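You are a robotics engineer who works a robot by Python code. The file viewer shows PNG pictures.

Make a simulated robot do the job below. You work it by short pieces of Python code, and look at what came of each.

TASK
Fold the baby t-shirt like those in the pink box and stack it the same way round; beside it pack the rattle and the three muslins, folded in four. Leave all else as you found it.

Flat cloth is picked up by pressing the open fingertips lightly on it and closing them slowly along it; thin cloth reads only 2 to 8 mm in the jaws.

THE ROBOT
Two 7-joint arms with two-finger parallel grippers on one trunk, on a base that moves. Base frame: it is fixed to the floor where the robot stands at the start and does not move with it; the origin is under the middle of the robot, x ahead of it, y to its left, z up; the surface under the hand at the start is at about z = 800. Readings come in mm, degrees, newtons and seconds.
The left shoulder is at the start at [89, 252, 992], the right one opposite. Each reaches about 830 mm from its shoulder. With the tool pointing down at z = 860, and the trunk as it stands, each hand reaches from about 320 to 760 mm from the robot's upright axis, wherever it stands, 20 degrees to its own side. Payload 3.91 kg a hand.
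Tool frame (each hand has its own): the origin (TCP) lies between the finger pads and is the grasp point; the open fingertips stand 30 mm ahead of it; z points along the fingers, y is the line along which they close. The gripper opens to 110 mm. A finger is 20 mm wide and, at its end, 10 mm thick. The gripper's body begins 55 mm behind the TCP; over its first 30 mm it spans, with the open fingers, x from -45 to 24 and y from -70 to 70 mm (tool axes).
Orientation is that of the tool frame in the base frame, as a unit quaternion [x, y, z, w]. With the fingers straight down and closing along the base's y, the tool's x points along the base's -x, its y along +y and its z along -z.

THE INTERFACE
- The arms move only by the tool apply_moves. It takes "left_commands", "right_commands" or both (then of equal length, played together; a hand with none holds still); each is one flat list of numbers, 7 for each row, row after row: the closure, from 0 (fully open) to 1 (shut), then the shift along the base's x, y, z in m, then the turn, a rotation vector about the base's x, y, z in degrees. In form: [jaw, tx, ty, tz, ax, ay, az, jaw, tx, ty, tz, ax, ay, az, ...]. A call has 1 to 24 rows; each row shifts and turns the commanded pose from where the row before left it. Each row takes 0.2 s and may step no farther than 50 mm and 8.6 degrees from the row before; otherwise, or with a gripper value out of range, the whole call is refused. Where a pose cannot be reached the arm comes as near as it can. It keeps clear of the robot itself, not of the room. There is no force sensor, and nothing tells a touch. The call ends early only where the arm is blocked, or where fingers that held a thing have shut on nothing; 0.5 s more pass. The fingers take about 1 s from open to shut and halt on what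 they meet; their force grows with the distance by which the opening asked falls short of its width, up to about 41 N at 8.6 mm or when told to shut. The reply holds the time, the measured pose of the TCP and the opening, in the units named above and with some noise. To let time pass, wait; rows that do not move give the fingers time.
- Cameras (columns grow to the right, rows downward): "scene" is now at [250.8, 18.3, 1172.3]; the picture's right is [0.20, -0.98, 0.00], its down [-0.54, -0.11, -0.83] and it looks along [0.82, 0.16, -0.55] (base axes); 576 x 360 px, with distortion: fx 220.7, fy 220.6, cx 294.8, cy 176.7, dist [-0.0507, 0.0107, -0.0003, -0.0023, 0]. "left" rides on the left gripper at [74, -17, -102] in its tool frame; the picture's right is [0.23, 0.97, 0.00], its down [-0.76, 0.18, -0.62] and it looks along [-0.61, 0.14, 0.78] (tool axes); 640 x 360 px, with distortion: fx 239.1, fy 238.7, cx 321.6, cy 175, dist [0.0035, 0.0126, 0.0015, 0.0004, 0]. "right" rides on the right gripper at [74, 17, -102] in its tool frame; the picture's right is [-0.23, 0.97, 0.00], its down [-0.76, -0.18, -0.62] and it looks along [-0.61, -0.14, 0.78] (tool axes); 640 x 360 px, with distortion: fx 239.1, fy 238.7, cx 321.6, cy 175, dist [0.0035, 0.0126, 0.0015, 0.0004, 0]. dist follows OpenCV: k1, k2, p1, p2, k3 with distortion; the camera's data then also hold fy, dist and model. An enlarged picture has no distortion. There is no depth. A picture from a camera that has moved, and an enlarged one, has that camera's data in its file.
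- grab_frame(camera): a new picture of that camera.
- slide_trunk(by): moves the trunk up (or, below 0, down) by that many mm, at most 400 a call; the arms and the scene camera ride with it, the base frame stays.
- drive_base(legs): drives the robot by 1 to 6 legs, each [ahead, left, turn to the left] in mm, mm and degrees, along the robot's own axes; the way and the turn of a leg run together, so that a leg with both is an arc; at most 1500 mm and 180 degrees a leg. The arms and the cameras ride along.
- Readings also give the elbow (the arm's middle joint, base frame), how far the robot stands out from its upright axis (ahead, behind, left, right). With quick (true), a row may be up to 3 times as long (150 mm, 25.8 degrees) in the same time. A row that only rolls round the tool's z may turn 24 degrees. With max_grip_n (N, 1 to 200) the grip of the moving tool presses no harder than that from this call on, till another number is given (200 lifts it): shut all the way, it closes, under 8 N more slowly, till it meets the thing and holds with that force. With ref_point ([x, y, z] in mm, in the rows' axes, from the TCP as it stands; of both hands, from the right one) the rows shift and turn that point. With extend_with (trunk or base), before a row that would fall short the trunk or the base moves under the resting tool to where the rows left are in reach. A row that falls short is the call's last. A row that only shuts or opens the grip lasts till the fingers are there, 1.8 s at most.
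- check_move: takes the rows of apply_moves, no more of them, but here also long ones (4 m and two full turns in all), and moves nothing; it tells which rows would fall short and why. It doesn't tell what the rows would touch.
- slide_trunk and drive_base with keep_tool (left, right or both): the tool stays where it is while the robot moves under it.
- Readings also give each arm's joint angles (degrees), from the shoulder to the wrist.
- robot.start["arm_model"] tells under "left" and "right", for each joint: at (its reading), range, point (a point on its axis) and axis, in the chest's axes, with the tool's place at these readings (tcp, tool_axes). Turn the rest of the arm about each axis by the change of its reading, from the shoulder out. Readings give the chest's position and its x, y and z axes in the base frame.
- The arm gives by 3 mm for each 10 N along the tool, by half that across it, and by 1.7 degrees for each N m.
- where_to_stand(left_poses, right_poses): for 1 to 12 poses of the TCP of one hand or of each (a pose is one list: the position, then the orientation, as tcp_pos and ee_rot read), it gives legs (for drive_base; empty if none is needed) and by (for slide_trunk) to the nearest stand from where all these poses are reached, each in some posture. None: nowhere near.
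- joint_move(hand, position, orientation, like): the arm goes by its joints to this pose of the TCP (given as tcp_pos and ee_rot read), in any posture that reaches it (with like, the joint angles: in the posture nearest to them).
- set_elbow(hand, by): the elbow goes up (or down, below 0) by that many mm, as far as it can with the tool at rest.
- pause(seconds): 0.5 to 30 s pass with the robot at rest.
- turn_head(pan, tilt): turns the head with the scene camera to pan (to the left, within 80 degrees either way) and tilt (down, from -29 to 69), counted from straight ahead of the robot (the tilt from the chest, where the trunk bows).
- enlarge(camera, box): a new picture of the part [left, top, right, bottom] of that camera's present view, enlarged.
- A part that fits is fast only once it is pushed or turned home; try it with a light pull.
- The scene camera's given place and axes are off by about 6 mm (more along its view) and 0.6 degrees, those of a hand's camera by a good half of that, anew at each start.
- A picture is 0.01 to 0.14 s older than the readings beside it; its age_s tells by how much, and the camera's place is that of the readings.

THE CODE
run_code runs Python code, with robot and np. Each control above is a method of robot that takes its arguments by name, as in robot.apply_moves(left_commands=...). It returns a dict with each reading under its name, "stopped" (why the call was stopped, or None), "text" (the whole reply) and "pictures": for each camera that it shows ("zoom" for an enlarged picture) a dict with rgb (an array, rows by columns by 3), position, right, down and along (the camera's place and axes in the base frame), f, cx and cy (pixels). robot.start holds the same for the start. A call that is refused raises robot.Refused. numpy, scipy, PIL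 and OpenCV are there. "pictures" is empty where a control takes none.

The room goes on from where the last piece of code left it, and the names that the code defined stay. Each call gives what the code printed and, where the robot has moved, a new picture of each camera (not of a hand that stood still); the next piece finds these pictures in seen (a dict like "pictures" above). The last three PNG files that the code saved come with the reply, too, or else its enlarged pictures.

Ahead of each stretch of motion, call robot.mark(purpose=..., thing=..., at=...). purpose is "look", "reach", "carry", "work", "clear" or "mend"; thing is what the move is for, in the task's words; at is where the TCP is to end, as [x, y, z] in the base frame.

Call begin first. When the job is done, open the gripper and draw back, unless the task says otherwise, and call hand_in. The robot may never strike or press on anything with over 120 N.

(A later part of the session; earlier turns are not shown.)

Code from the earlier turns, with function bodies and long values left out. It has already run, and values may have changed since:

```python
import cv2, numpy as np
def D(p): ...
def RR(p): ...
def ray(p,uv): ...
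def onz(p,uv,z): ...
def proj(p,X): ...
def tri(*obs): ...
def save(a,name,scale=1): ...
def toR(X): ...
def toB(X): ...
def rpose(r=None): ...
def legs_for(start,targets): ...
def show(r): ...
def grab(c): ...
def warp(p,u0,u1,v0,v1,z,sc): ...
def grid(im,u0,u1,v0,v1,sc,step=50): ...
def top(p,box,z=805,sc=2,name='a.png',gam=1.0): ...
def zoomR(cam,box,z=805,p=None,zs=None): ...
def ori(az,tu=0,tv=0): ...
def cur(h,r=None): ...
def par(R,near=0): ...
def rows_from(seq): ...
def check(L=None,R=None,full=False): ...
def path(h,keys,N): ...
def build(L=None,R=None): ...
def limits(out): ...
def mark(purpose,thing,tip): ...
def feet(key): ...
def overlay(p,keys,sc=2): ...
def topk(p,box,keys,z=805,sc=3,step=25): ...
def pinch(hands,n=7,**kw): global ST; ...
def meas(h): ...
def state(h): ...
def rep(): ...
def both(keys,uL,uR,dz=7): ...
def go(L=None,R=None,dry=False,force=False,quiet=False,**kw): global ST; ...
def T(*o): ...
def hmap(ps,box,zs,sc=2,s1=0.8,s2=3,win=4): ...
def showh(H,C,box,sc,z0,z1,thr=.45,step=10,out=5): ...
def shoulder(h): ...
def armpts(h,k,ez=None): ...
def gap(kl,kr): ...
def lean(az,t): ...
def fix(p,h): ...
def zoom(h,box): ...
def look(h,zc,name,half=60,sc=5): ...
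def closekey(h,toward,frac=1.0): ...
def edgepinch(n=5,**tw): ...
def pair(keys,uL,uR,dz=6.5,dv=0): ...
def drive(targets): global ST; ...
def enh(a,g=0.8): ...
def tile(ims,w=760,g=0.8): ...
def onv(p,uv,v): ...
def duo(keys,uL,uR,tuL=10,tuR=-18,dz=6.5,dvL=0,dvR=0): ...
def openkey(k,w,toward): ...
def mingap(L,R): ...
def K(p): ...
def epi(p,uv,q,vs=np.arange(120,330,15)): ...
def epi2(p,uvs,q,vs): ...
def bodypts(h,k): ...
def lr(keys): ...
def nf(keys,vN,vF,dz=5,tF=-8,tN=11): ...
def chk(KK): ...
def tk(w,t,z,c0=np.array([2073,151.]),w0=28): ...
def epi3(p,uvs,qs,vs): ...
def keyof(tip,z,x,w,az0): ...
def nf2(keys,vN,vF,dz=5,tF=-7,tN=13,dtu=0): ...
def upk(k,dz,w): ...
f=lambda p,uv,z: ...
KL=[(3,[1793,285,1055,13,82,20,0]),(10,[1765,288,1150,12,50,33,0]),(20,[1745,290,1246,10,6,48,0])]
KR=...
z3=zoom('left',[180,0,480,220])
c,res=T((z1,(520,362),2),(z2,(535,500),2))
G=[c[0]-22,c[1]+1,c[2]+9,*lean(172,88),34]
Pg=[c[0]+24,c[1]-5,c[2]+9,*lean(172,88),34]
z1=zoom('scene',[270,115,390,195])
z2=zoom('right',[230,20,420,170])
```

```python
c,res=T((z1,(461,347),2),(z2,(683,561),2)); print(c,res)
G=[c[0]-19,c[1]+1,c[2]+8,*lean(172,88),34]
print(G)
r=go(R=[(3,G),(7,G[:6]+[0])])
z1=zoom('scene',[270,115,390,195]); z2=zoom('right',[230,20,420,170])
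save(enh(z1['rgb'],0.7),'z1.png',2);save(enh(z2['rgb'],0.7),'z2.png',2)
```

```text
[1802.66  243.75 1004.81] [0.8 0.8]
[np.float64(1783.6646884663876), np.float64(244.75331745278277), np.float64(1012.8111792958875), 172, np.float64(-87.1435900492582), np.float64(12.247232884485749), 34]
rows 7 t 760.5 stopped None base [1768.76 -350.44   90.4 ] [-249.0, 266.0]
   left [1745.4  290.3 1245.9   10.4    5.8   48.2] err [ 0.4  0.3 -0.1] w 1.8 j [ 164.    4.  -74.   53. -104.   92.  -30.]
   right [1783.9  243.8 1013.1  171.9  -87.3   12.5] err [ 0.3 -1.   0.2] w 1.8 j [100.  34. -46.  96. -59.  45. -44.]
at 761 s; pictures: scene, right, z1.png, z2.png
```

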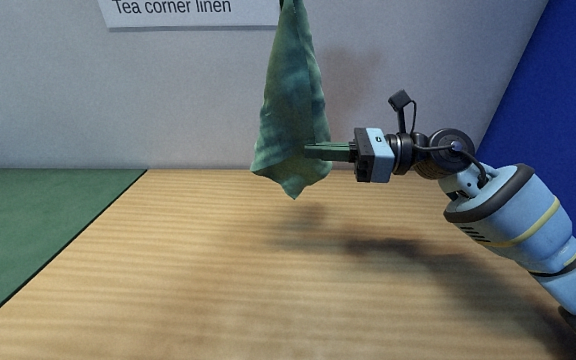

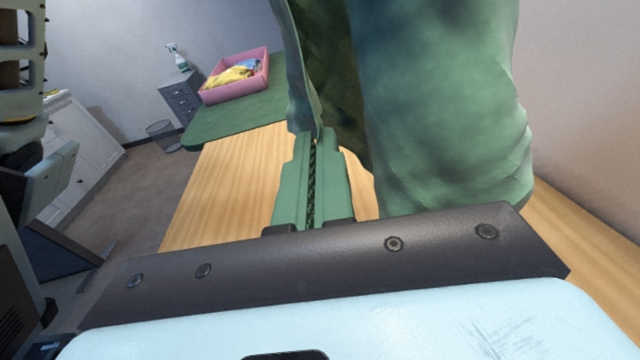

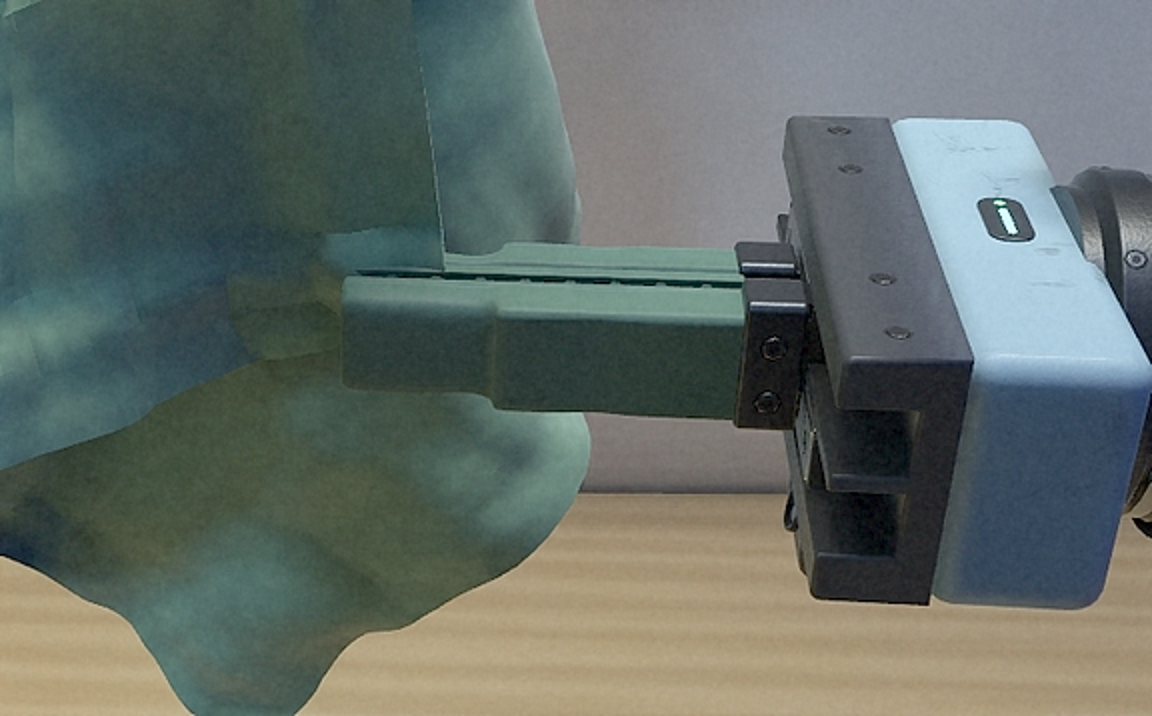

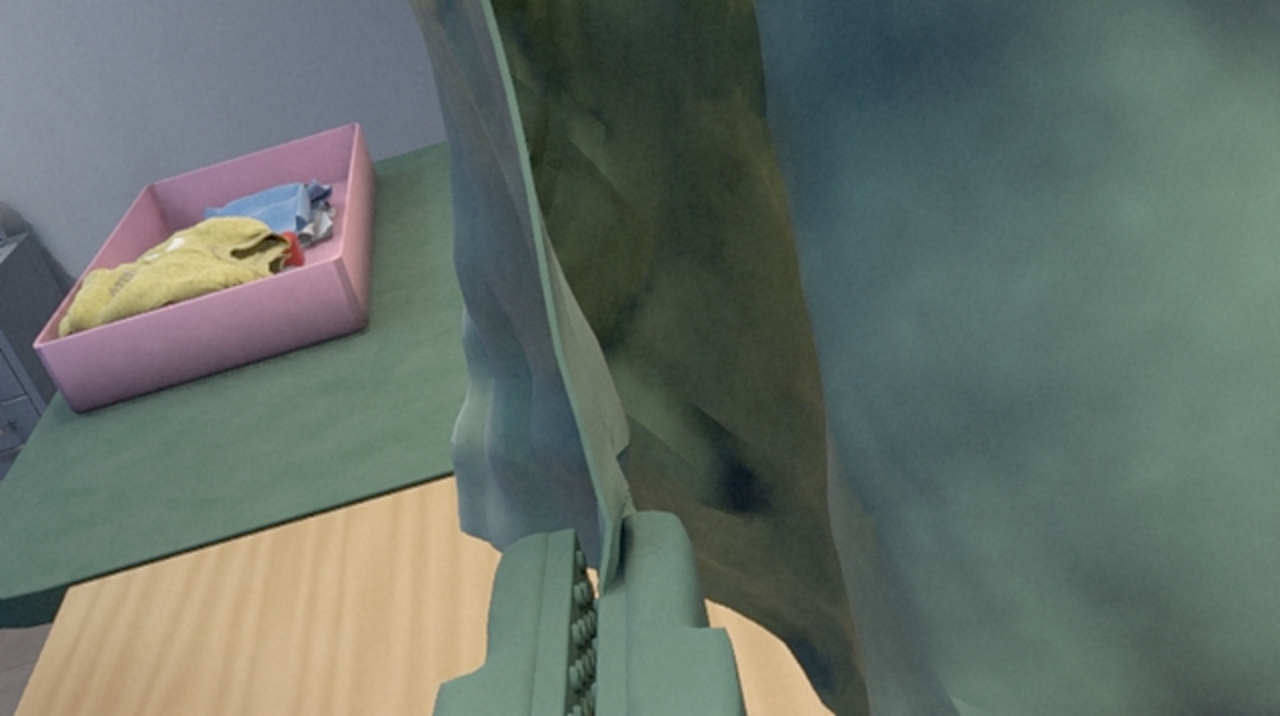

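```python
U0=1768
KL=[(7,[1690,225,1200,5,12,28,0]),(15,[U0-126,110,1125,0,16,0,0])]
KR=[(7,[1845,195,1055,176,-55,7,0]),(15,[U0+126,110,1128,180,-16,0,0])]
print(mingap(KL,KR))
a=path('left',KL,15);b=path('right',KR,15)
print(np.round(np.linalg.norm(a[:,:3]-b[:,:3],axis=1)))
mark('work','three muslins',KL[-1][1])
r=go(L=KL,R=KR)
robot.pause(seconds=0.5)
z1=zoom('scene',[110,20,480,340]); save(enh(z1['rgb'],0.7),'z1.png',2)
z2=zoom('left',[170,0,470,200]); z3=zoom('right',[170,0,470,200])
save(np.hstack([enh(z2['rgb']),enh(z3['rgb'])]),'z2.png')
```

```text
(115, 'cam', 'cam', 15)
[241. 236. 230. 225. 220. 217. 215. 214. 214. 215. 218. 224. 232. 240. 247. 252.]
rows 15 t 764.4 stopped None base [1768.76 -350.44   90.4 ] [-249.0, 266.0]
   left [1642.2  110.2 1124.9   -0.2   15.8   -0. ] err [ 0.2  0.2 -0.1] w 1.8 j [152.  29. -63.  84. -60. 114. -18.]
   right [1893.7  109.4 1128.3  179.9  -16.1   -0.2] err [-0.3 -0.6  0.3] w 1.8 j [153.  30. -64.  85. -59. 114. -17.]
at 766 s; pictures: scene, right, left, z1.png, z2.png
```

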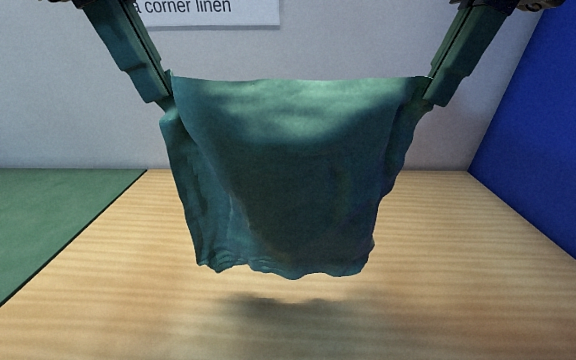

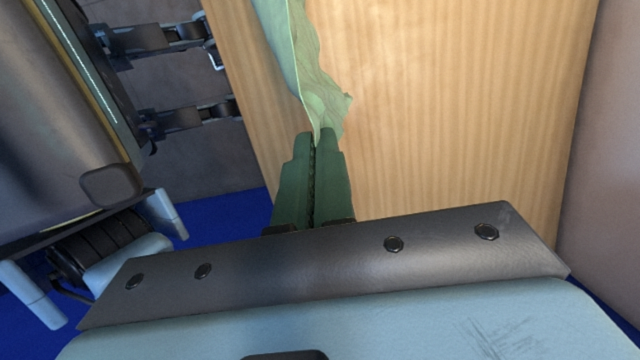

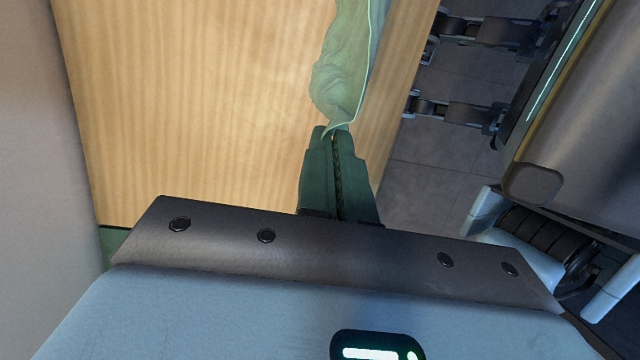

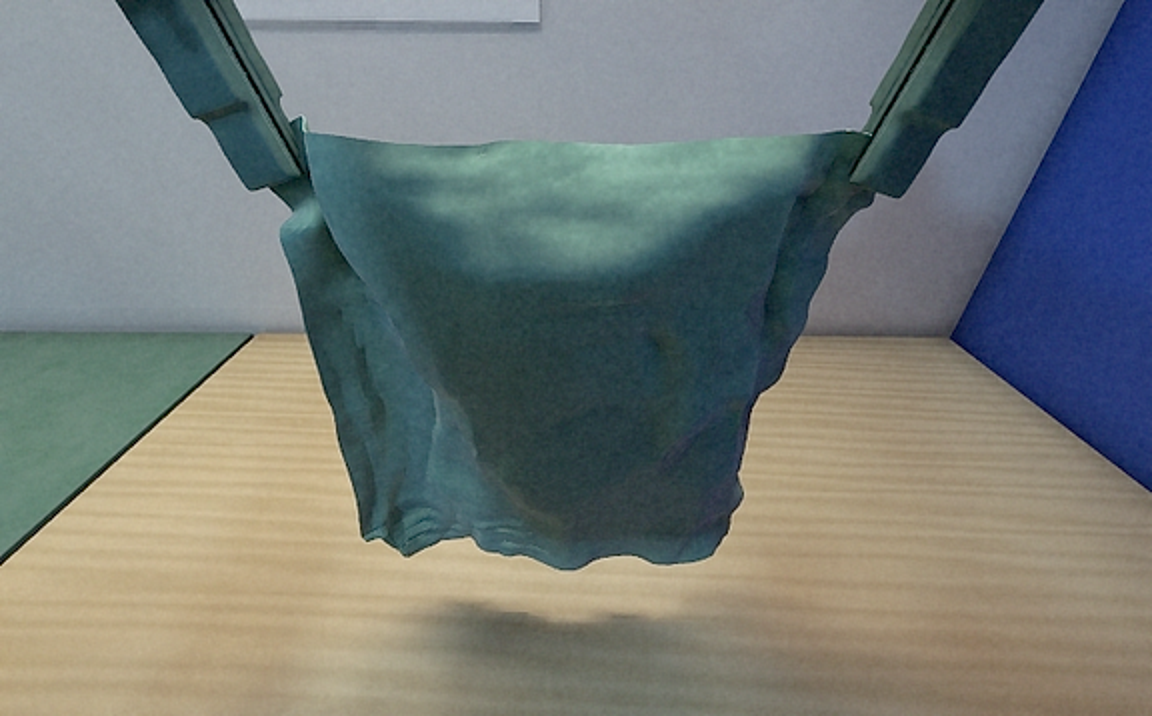

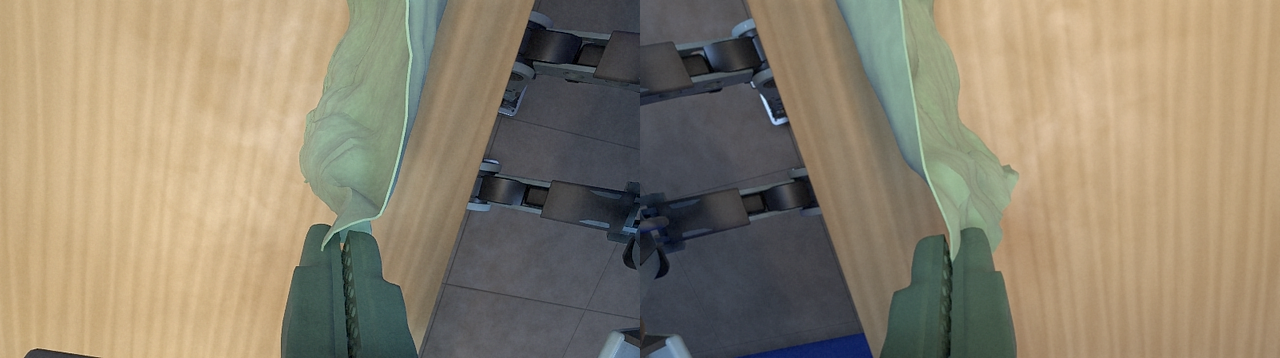

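```python
hw=134
pts=[(4,50,1092,0),(6,85,1066,0),(8,135,1044,0),(11,210,990,0),(14,275,926,0)]
KL=[(n,[U0-hw,v,z,0,16,tv,0]) for n,v,z,tv in pts]
KR=[(n,[U0+hw,v,z+4,180,-16,tv,0]) for n,v,z,tv in pts]
r=go(L=KL,R=KR)
z1=zoom('scene',[150,130,440,345]); save(enh(z1['rgb'],0.7),'z1.png',2)
top(z1,(U0-200,U0+200,0,300),z=803,sc=2.5,name='a.png',gam=0.8);
```

```text
rows 14 t 768.9 stopped None base [1768.78 -350.54   90.4 ] [-249.0, 266.0]
   left [1634.6  275.5  925.7   -0.1   16.1   -0.1] err [ 0.6  0.5 -0.3] w 1.8 j [134.  25. -76.  68. -78.  98. -44.]
   right [1902.3  274.9  928.8  179.8  -16.1    0.1] err [ 0.3 -0.1 -1.2] w 1.8 j [135.  28. -77.  70. -77.  97. -43.]
at 769 s; pictures: scene, right, left, z1.png, a.png
```

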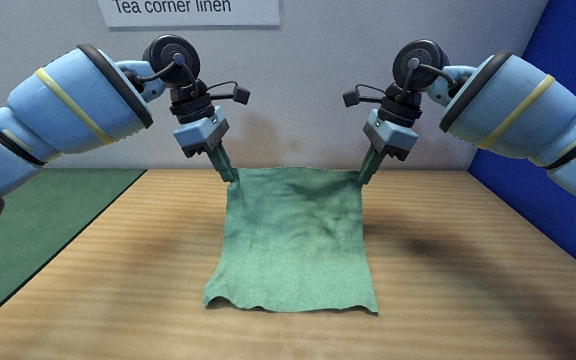

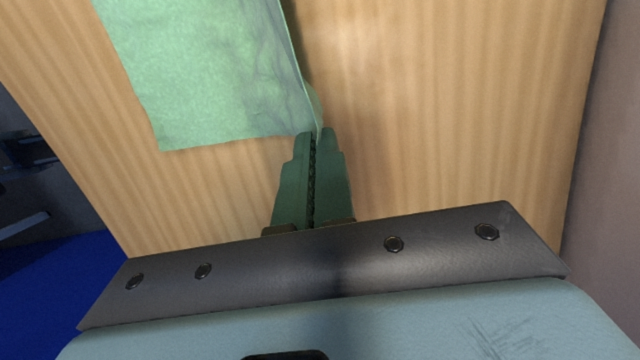

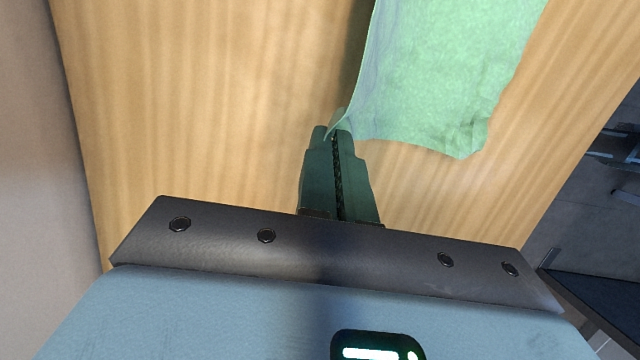

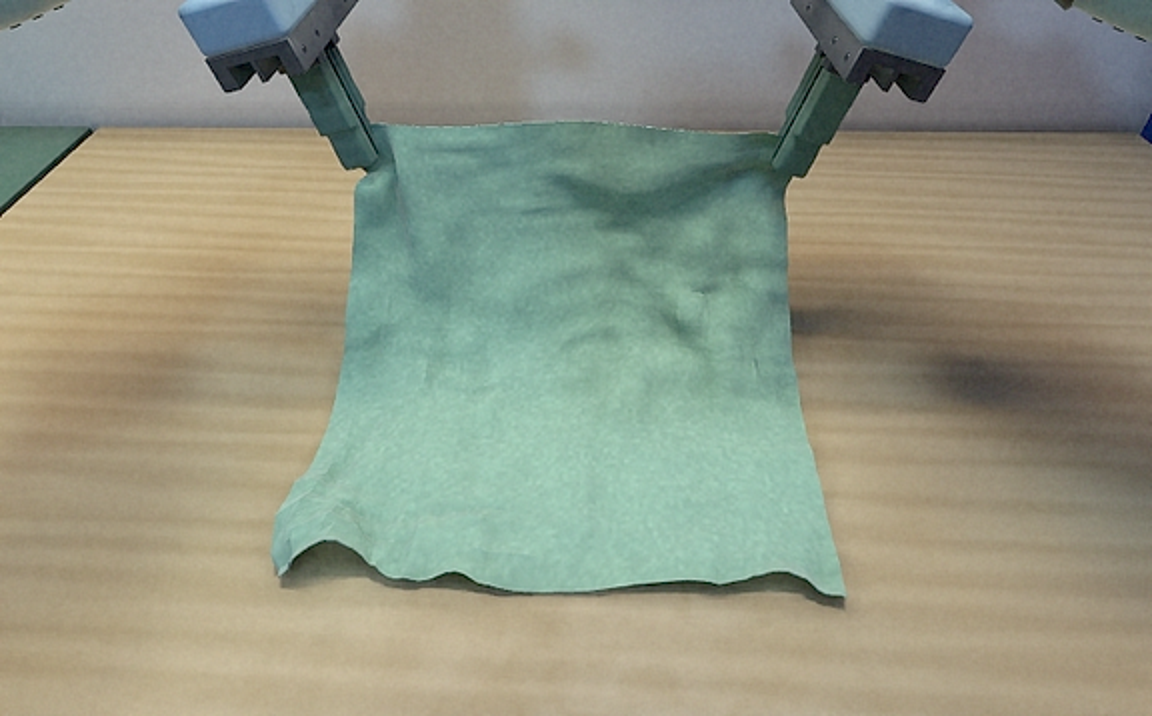

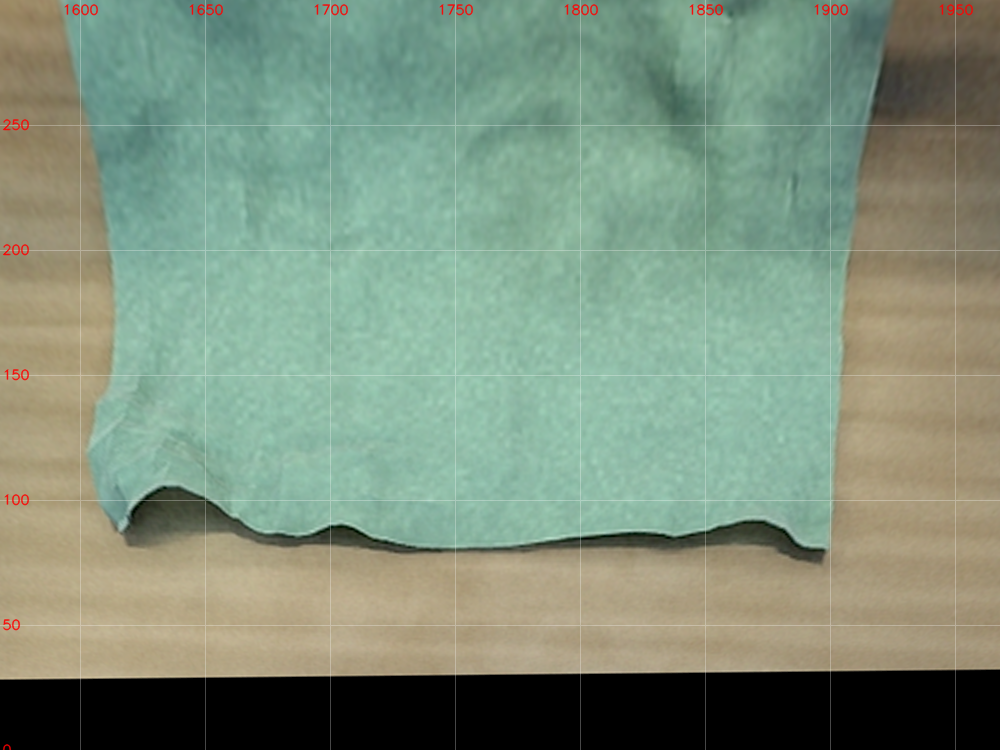

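```python
pts=[(3,209,921,8,-3),(6,158,897,18,-6),(9,122,857,26,-8),(11,110,824,28,-8)]
KL=[(n,[U0-hw+du,v+2,z,0,16,tv,0]) for n,v,z,tv,du in pts]
KR=[(n,[U0+hw+du,v-2,z+2,180,-16,tv,0]) for n,v,z,tv,du in pts]
r=go(L=KL,R=KR)
z1=zoom('scene',[150,190,440,355]); save(enh(z1['rgb'],0.7),'z1.png',2)
top(z1,(U0-200,U0+200,20,300),z=808,sc=2.5,name='a.png',gam=0.8);
z2=zoom('left',[170,0,470,200]); z3=zoom('right',[170,0,470,200])
save(np.hstack([enh(z2['rgb']),enh(z3['rgb'])]),'z2.png')
```

```text
rows 11 t 771.8 stopped None base [1768.78 -350.54   90.4 ] [-249.0, 266.0]
   left [1626.6  111.8  823.8   -0.1   15.9   28. ] err [ 0.6 -0.2 -0.2] w 1.8 j [ 123.   53.  -82.  139. -114.   77.   -3.]
   right [1893.7  107.3  825.7  180.2  -16.1   28.1] err [-0.3 -0.7 -0.3] w 1.8 j [ 126.   51.  -85.  140. -115.   77.    2.]
at 772 s; pictures: scene, right, left, z1.png, a.png, z2.png
```

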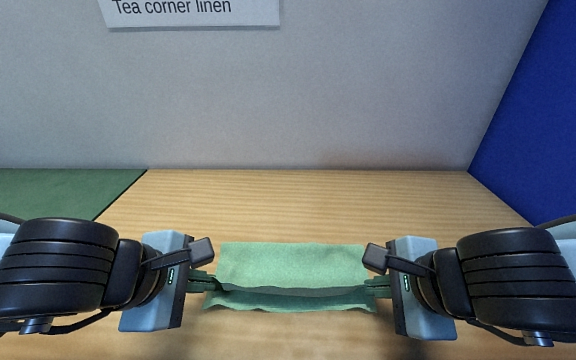

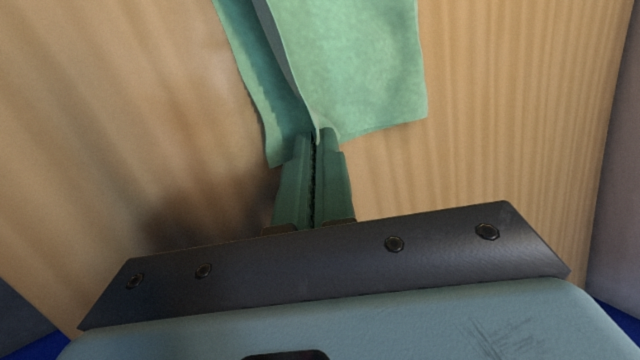

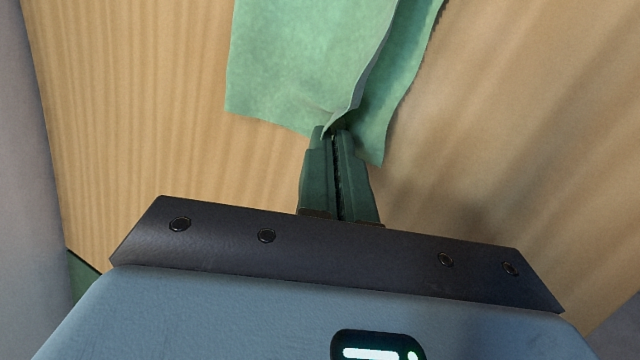

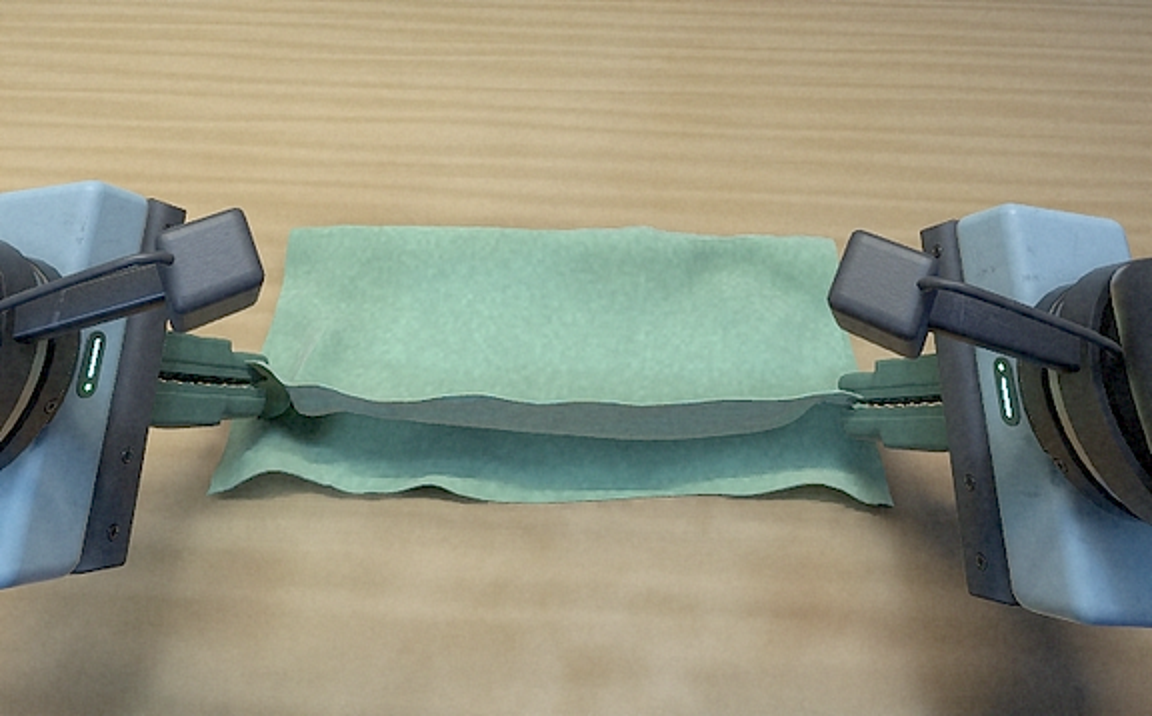

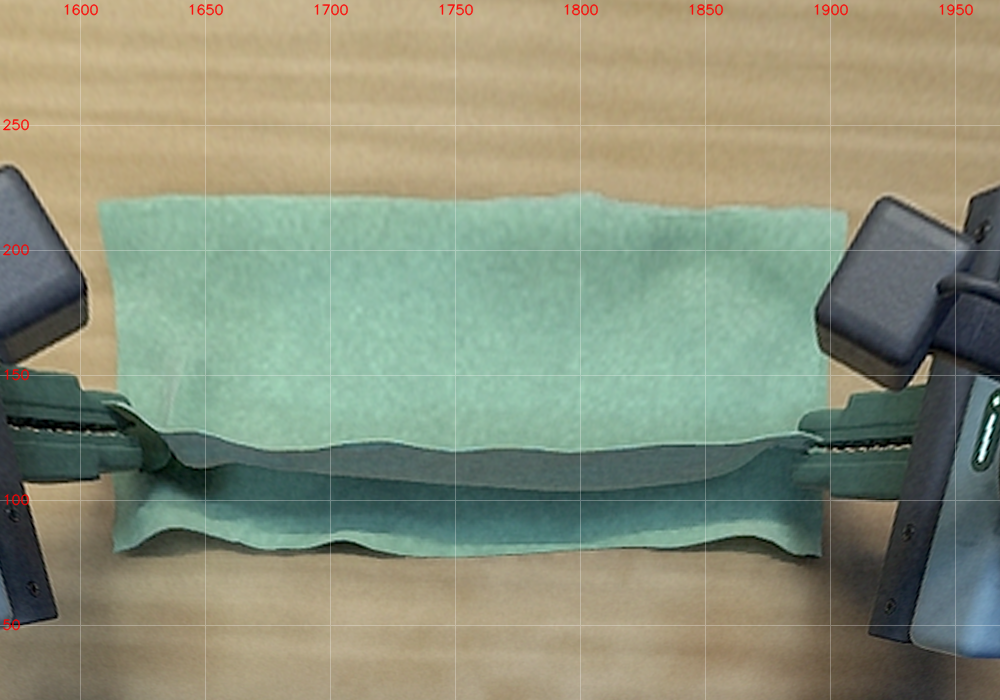

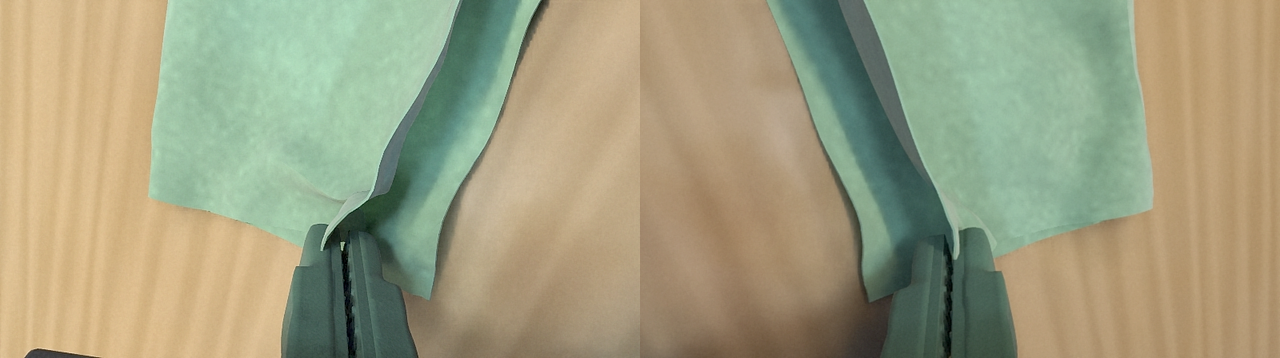

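```python
kl=openkey(state('left'),16,(0,-1)); kr=openkey(state('right'),16,(0,-1))
print(kl,kr)
mark('clear','three muslins',[1610,90,930])
ol=list(np.array(kl)+[-26,-8,10,0,0,0,0]); orr=list(np.array(kr)+[26,-8,10,0,0,0,0])
r=go(L=[(2,kl),(5,ol),(12,[1600,90,935,-40,12,18,40])],R=[(2,kr),(5,orr),(12,[1915,160,940,140,-10,8,40])])
z1=zoom('scene',[170,210,410,335]); save(enh(z1['rgb'],0.7),'z1.png',2)
top(z1,(U0-200,U0+200,20,300),z=808,sc=2.5,name='a.png',gam=0.8);
```

```text
[np.float64(1625.6743860816514), np.float64(116.33017564288991), np.float64(826.2701441535509), np.float64(0.0), np.float64(16.0), np.float64(28.0), np.float64(16.0)] [np.float64(1894.3256139183486), np.float64(112.33017564288991), np.float64(828.2701441535509), np.float64(180.0), np.float64(-16.0), np.float64(28.0), np.float64(16.0)]
rows 13 t 774.9 stopped None base [1768.78 -350.54   90.4 ] [-249.0, 266.0]
   left [1599.8   89.6  936.   -40.4   12.    18.1] err [-0.2 -0.4  1. ] w 40.7 j [139.  52. -73. 130. -82.  90. -51.]
   right [1914.5  159.3  940.6  140.1  -10.2    8. ] err [-0.5 -0.7  0.6] w 40.7 j [139.  42. -77. 107. -78.  95.  19.]
at 775 s; pictures: scene, right, left, z1.png, a.png
```

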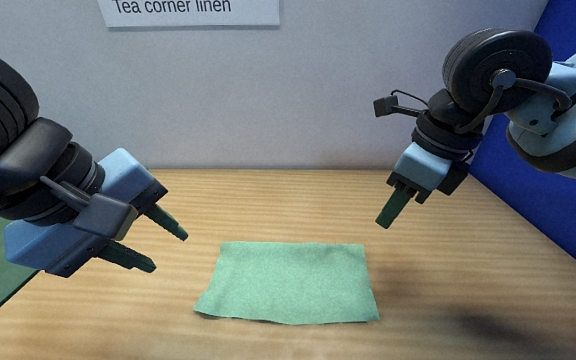

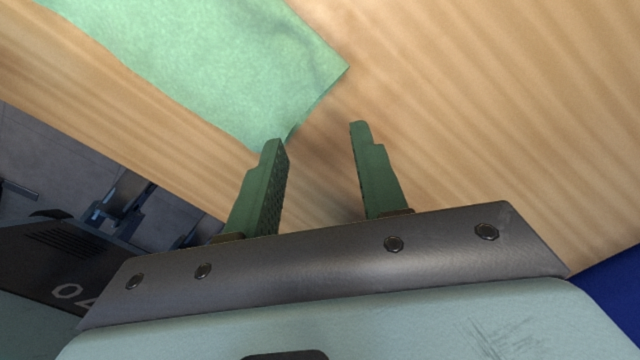

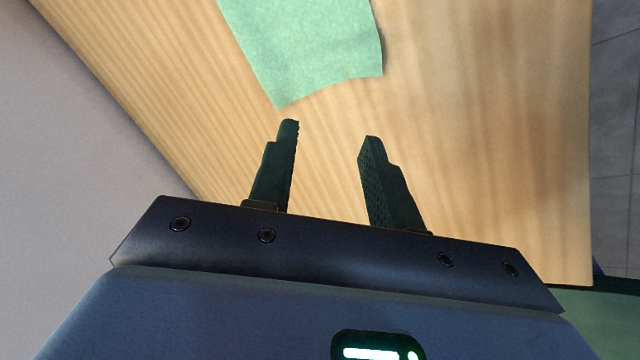

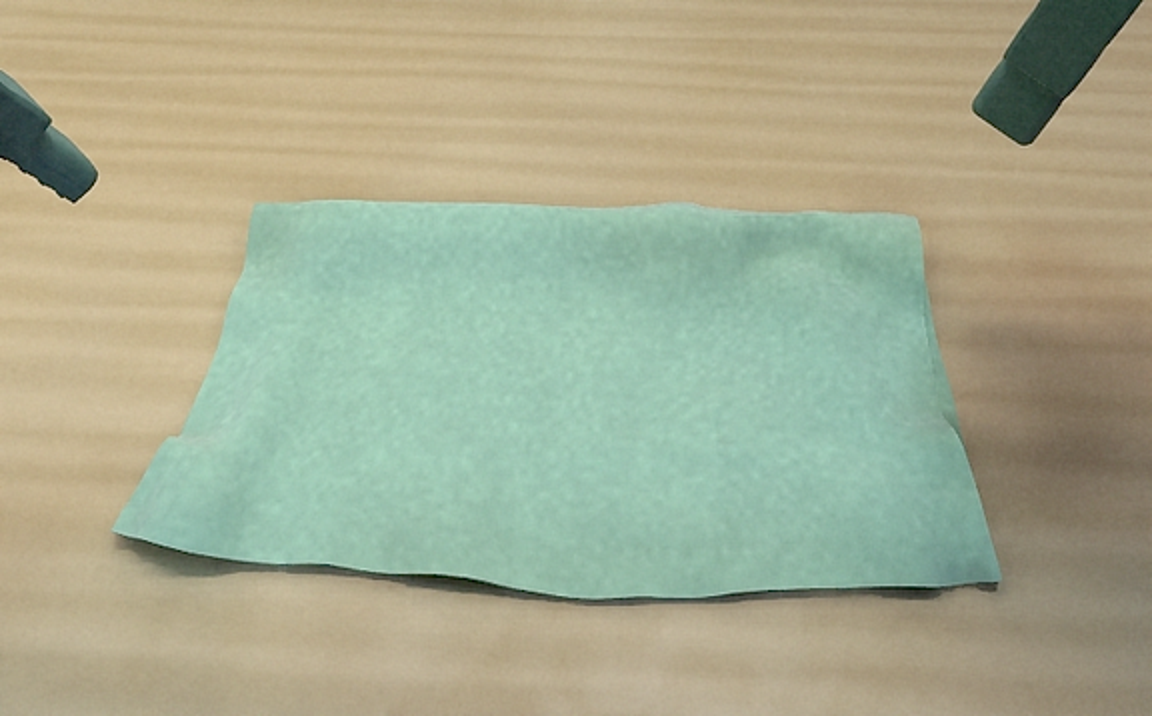

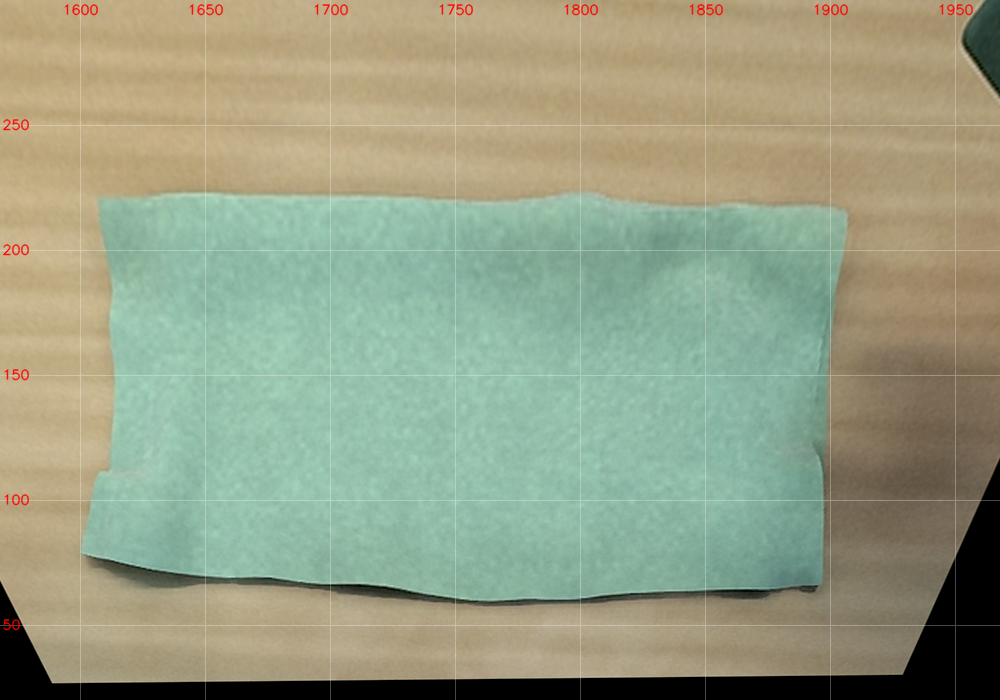

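```python
mark('reach','three muslins',[1754,100,797])
KL=[(9,[1742,98,870,-85,3,13,60]),(12,[1754,100,826,-90,0,13,60])]
KR=[(9,[1772,195,875,95,-2,-8,60]),(12,[1757,195,830,90,0,-8,60])]
print(mingap(KL,KR))
r=go(L=KL,R=KR)
look('left',805,'b.png'); look('right',808,'c.png');
```

```text
(16, 'body', 'body', 7)
rows 12 t 778.0 stopped None base [1768.78 -350.54   90.4 ] [-249.0, 266.0]
   left [1754.2  100.7  826.1  -89.9    0.1   12.8] err [0.2 0.7 0.1] w 57.9 j [134.  17. -89. 114. -94.  91. -83.]
   right [1756.8  194.8  830.3   90.1    0.1   -8. ] err [-0.2 -0.2  0.3] w 57.9 j [134.   6. -92.  71. -75.  95.  66.]
at 778 s; pictures: scene, right, left, b.png, c.png
```

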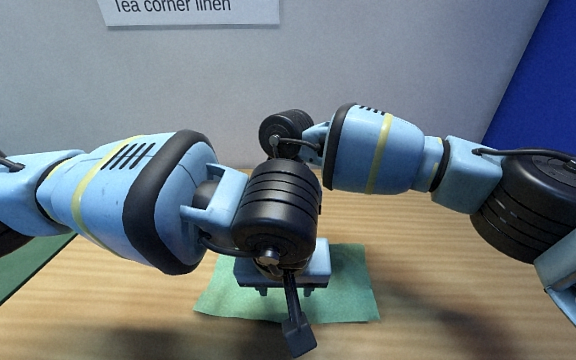

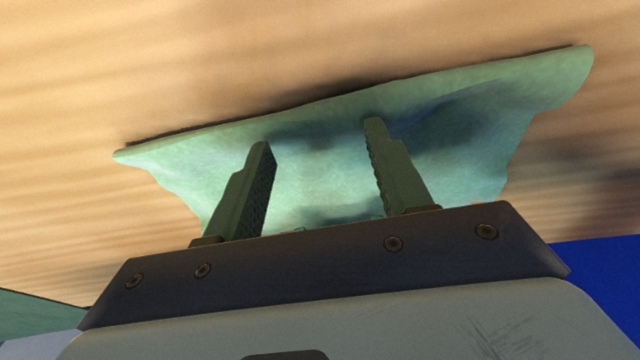

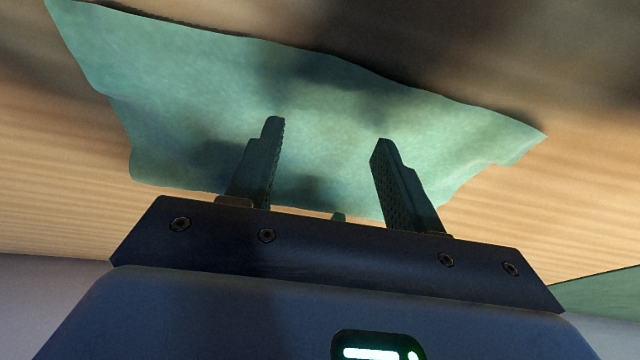

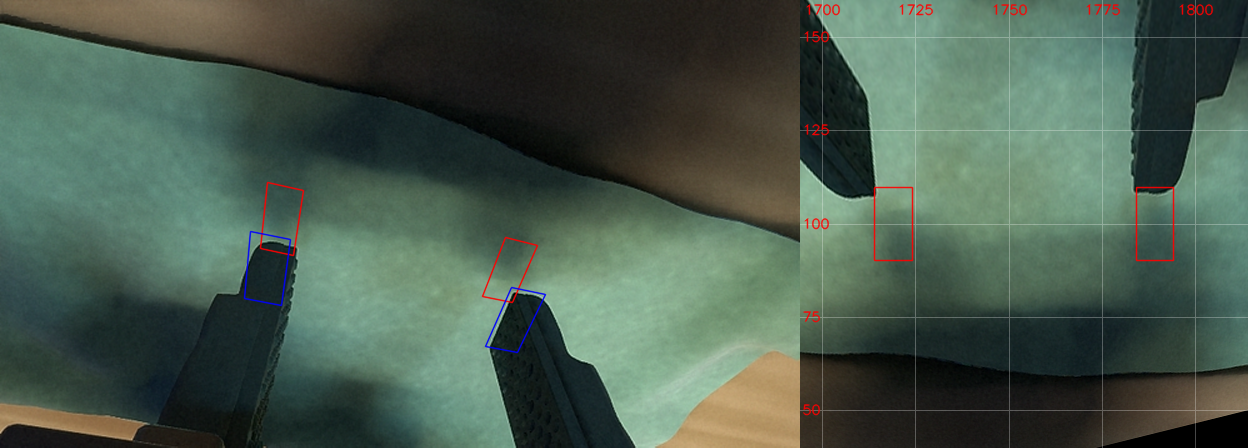

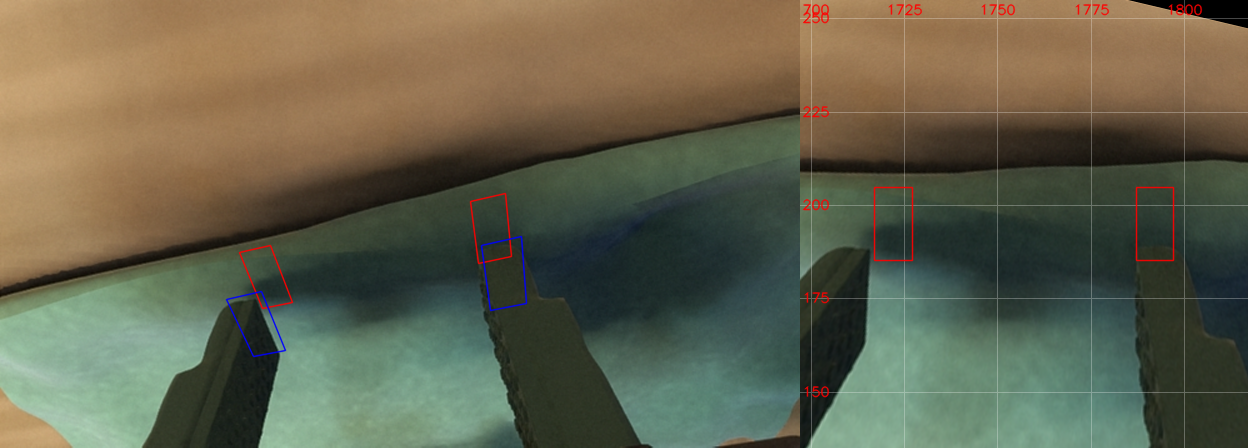

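```python
KL=[(3,[1754,98,797,-90,0,13,60]),(4,[1754,98,797,-90,0,13,60]),(8,[1754,98,797,-90,0,13,32])]
KR=[(3,[1757,192,800.5,90,0,-8,60]),(4,[1757,192,800.5,90,0,-8,60]),(8,[1757,192,800.5,90,0,-8,32])]
r=go(L=KL,R=KR)
z2=zoom('left',[190,0,470,200]); z3=zoom('right',[170,20,450,220])
save(enh(z2['rgb'],0.7),'z2.png',2);save(enh(z3['rgb'],0.7),'z3.png',2)
```

```text
rows 8 t 780.5 stopped None base [1768.78 -350.54   90.4 ] [-249.0, 266.0]
   left [1754.3   97.7  802.5  -90.     0.2   13.2] err [ 0.3 -0.3  5.5] w 31.2 j [132.  17. -91. 115. -98.  90. -82.]
   right [1756.3  191.8  806.    89.9   -0.3   -7.8] err [-0.7 -0.2  5.5] w 32.1 j [132.   7. -92.  73. -77.  93.  67.]
at 781 s; pictures: scene, right, left, z2.png, z3.png
```

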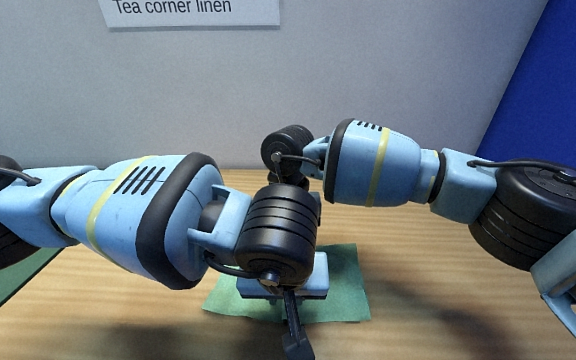

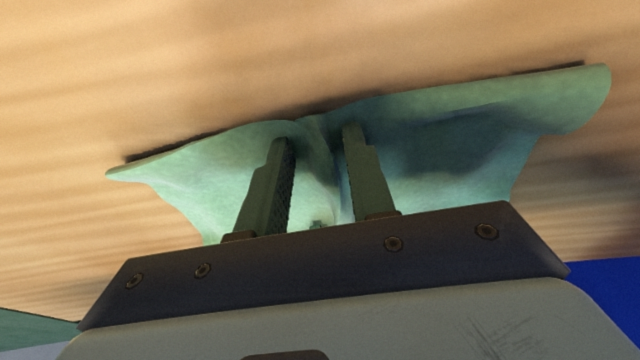

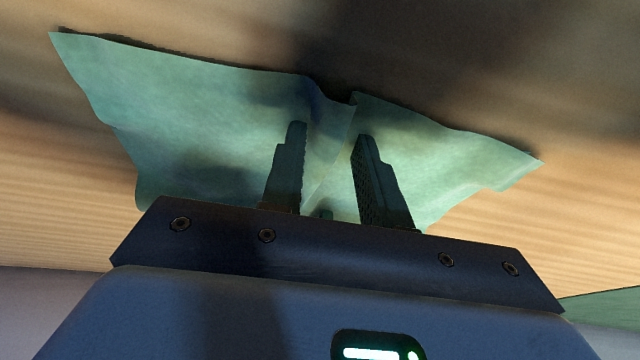

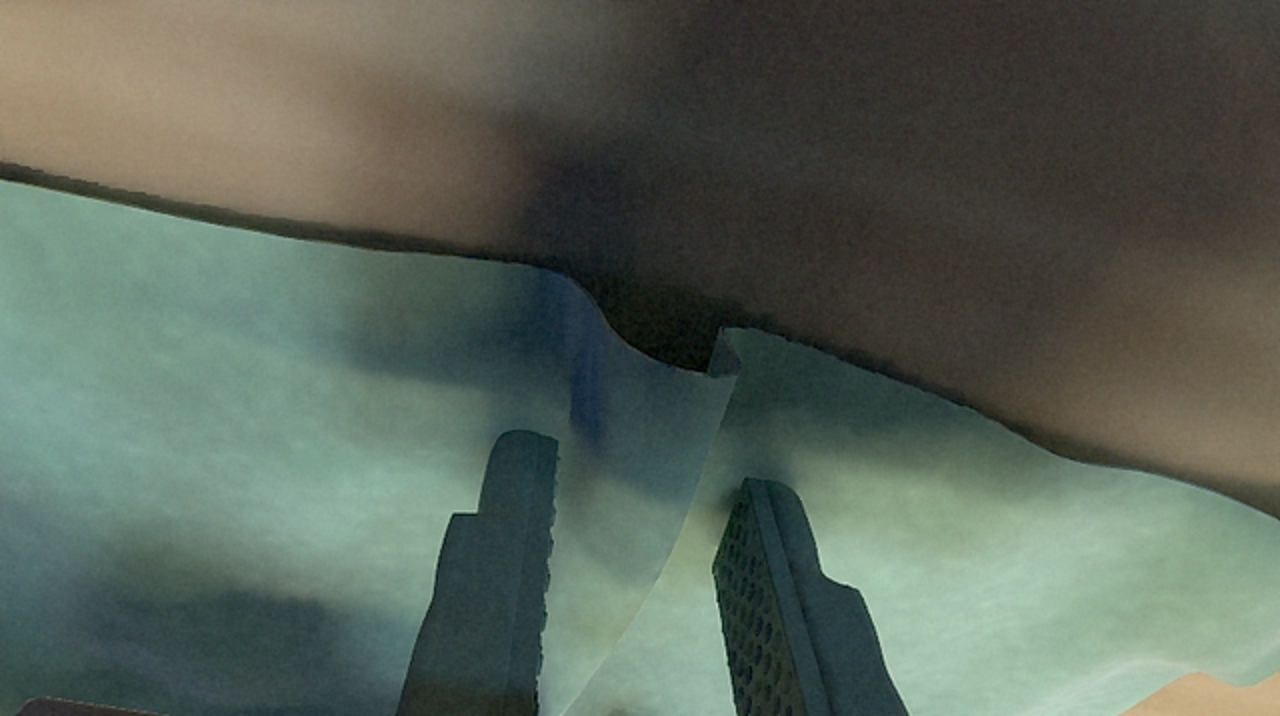

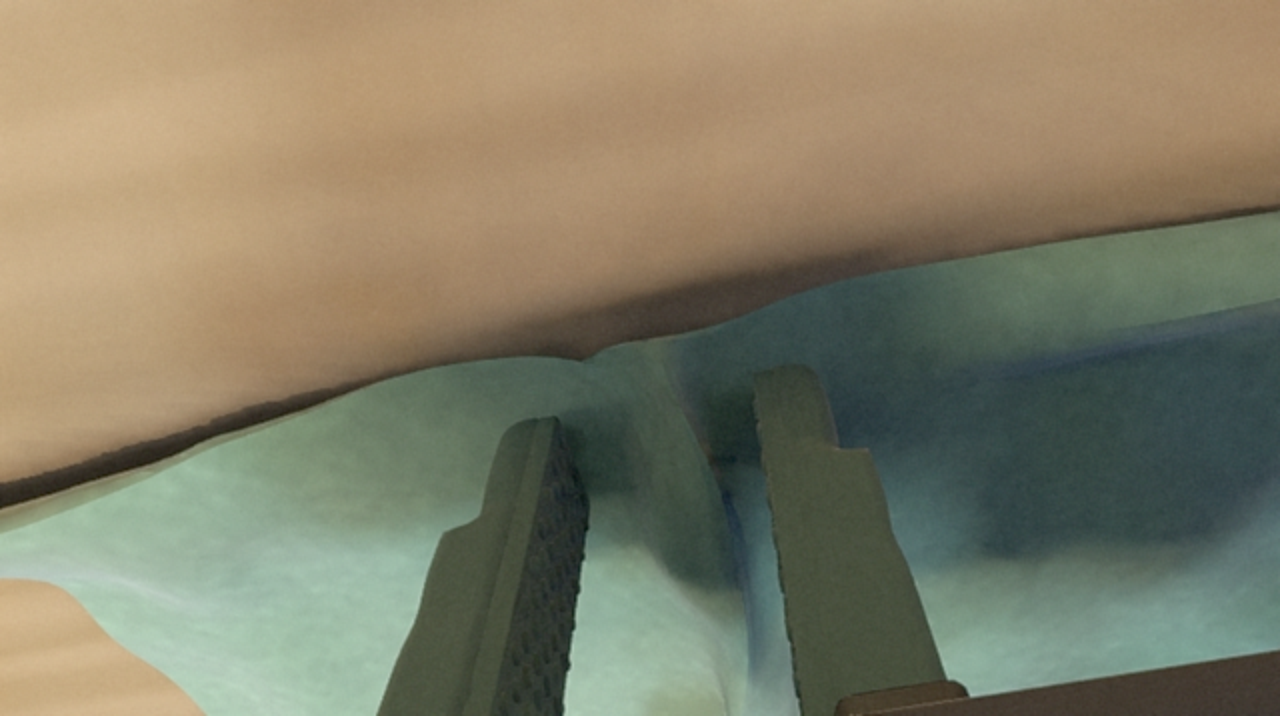

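```python
z1=zoom('scene',[180,225,400,340]); save(enh(z1['rgb'],0.7),'z1.png',2)
z2=zoom('left',[280,60,400,135]); a=z2['rgb'].astype(float); a=(np.clip(a/110,0,1)**0.6*255).astype(np.uint8); save(a,'z2.png',2)
pl=grab('left'); save(enh(pl['rgb'],0.7),'l.png',2)
```

```text
at 781 s; pictures: z1.png, z2.png, l.png
```

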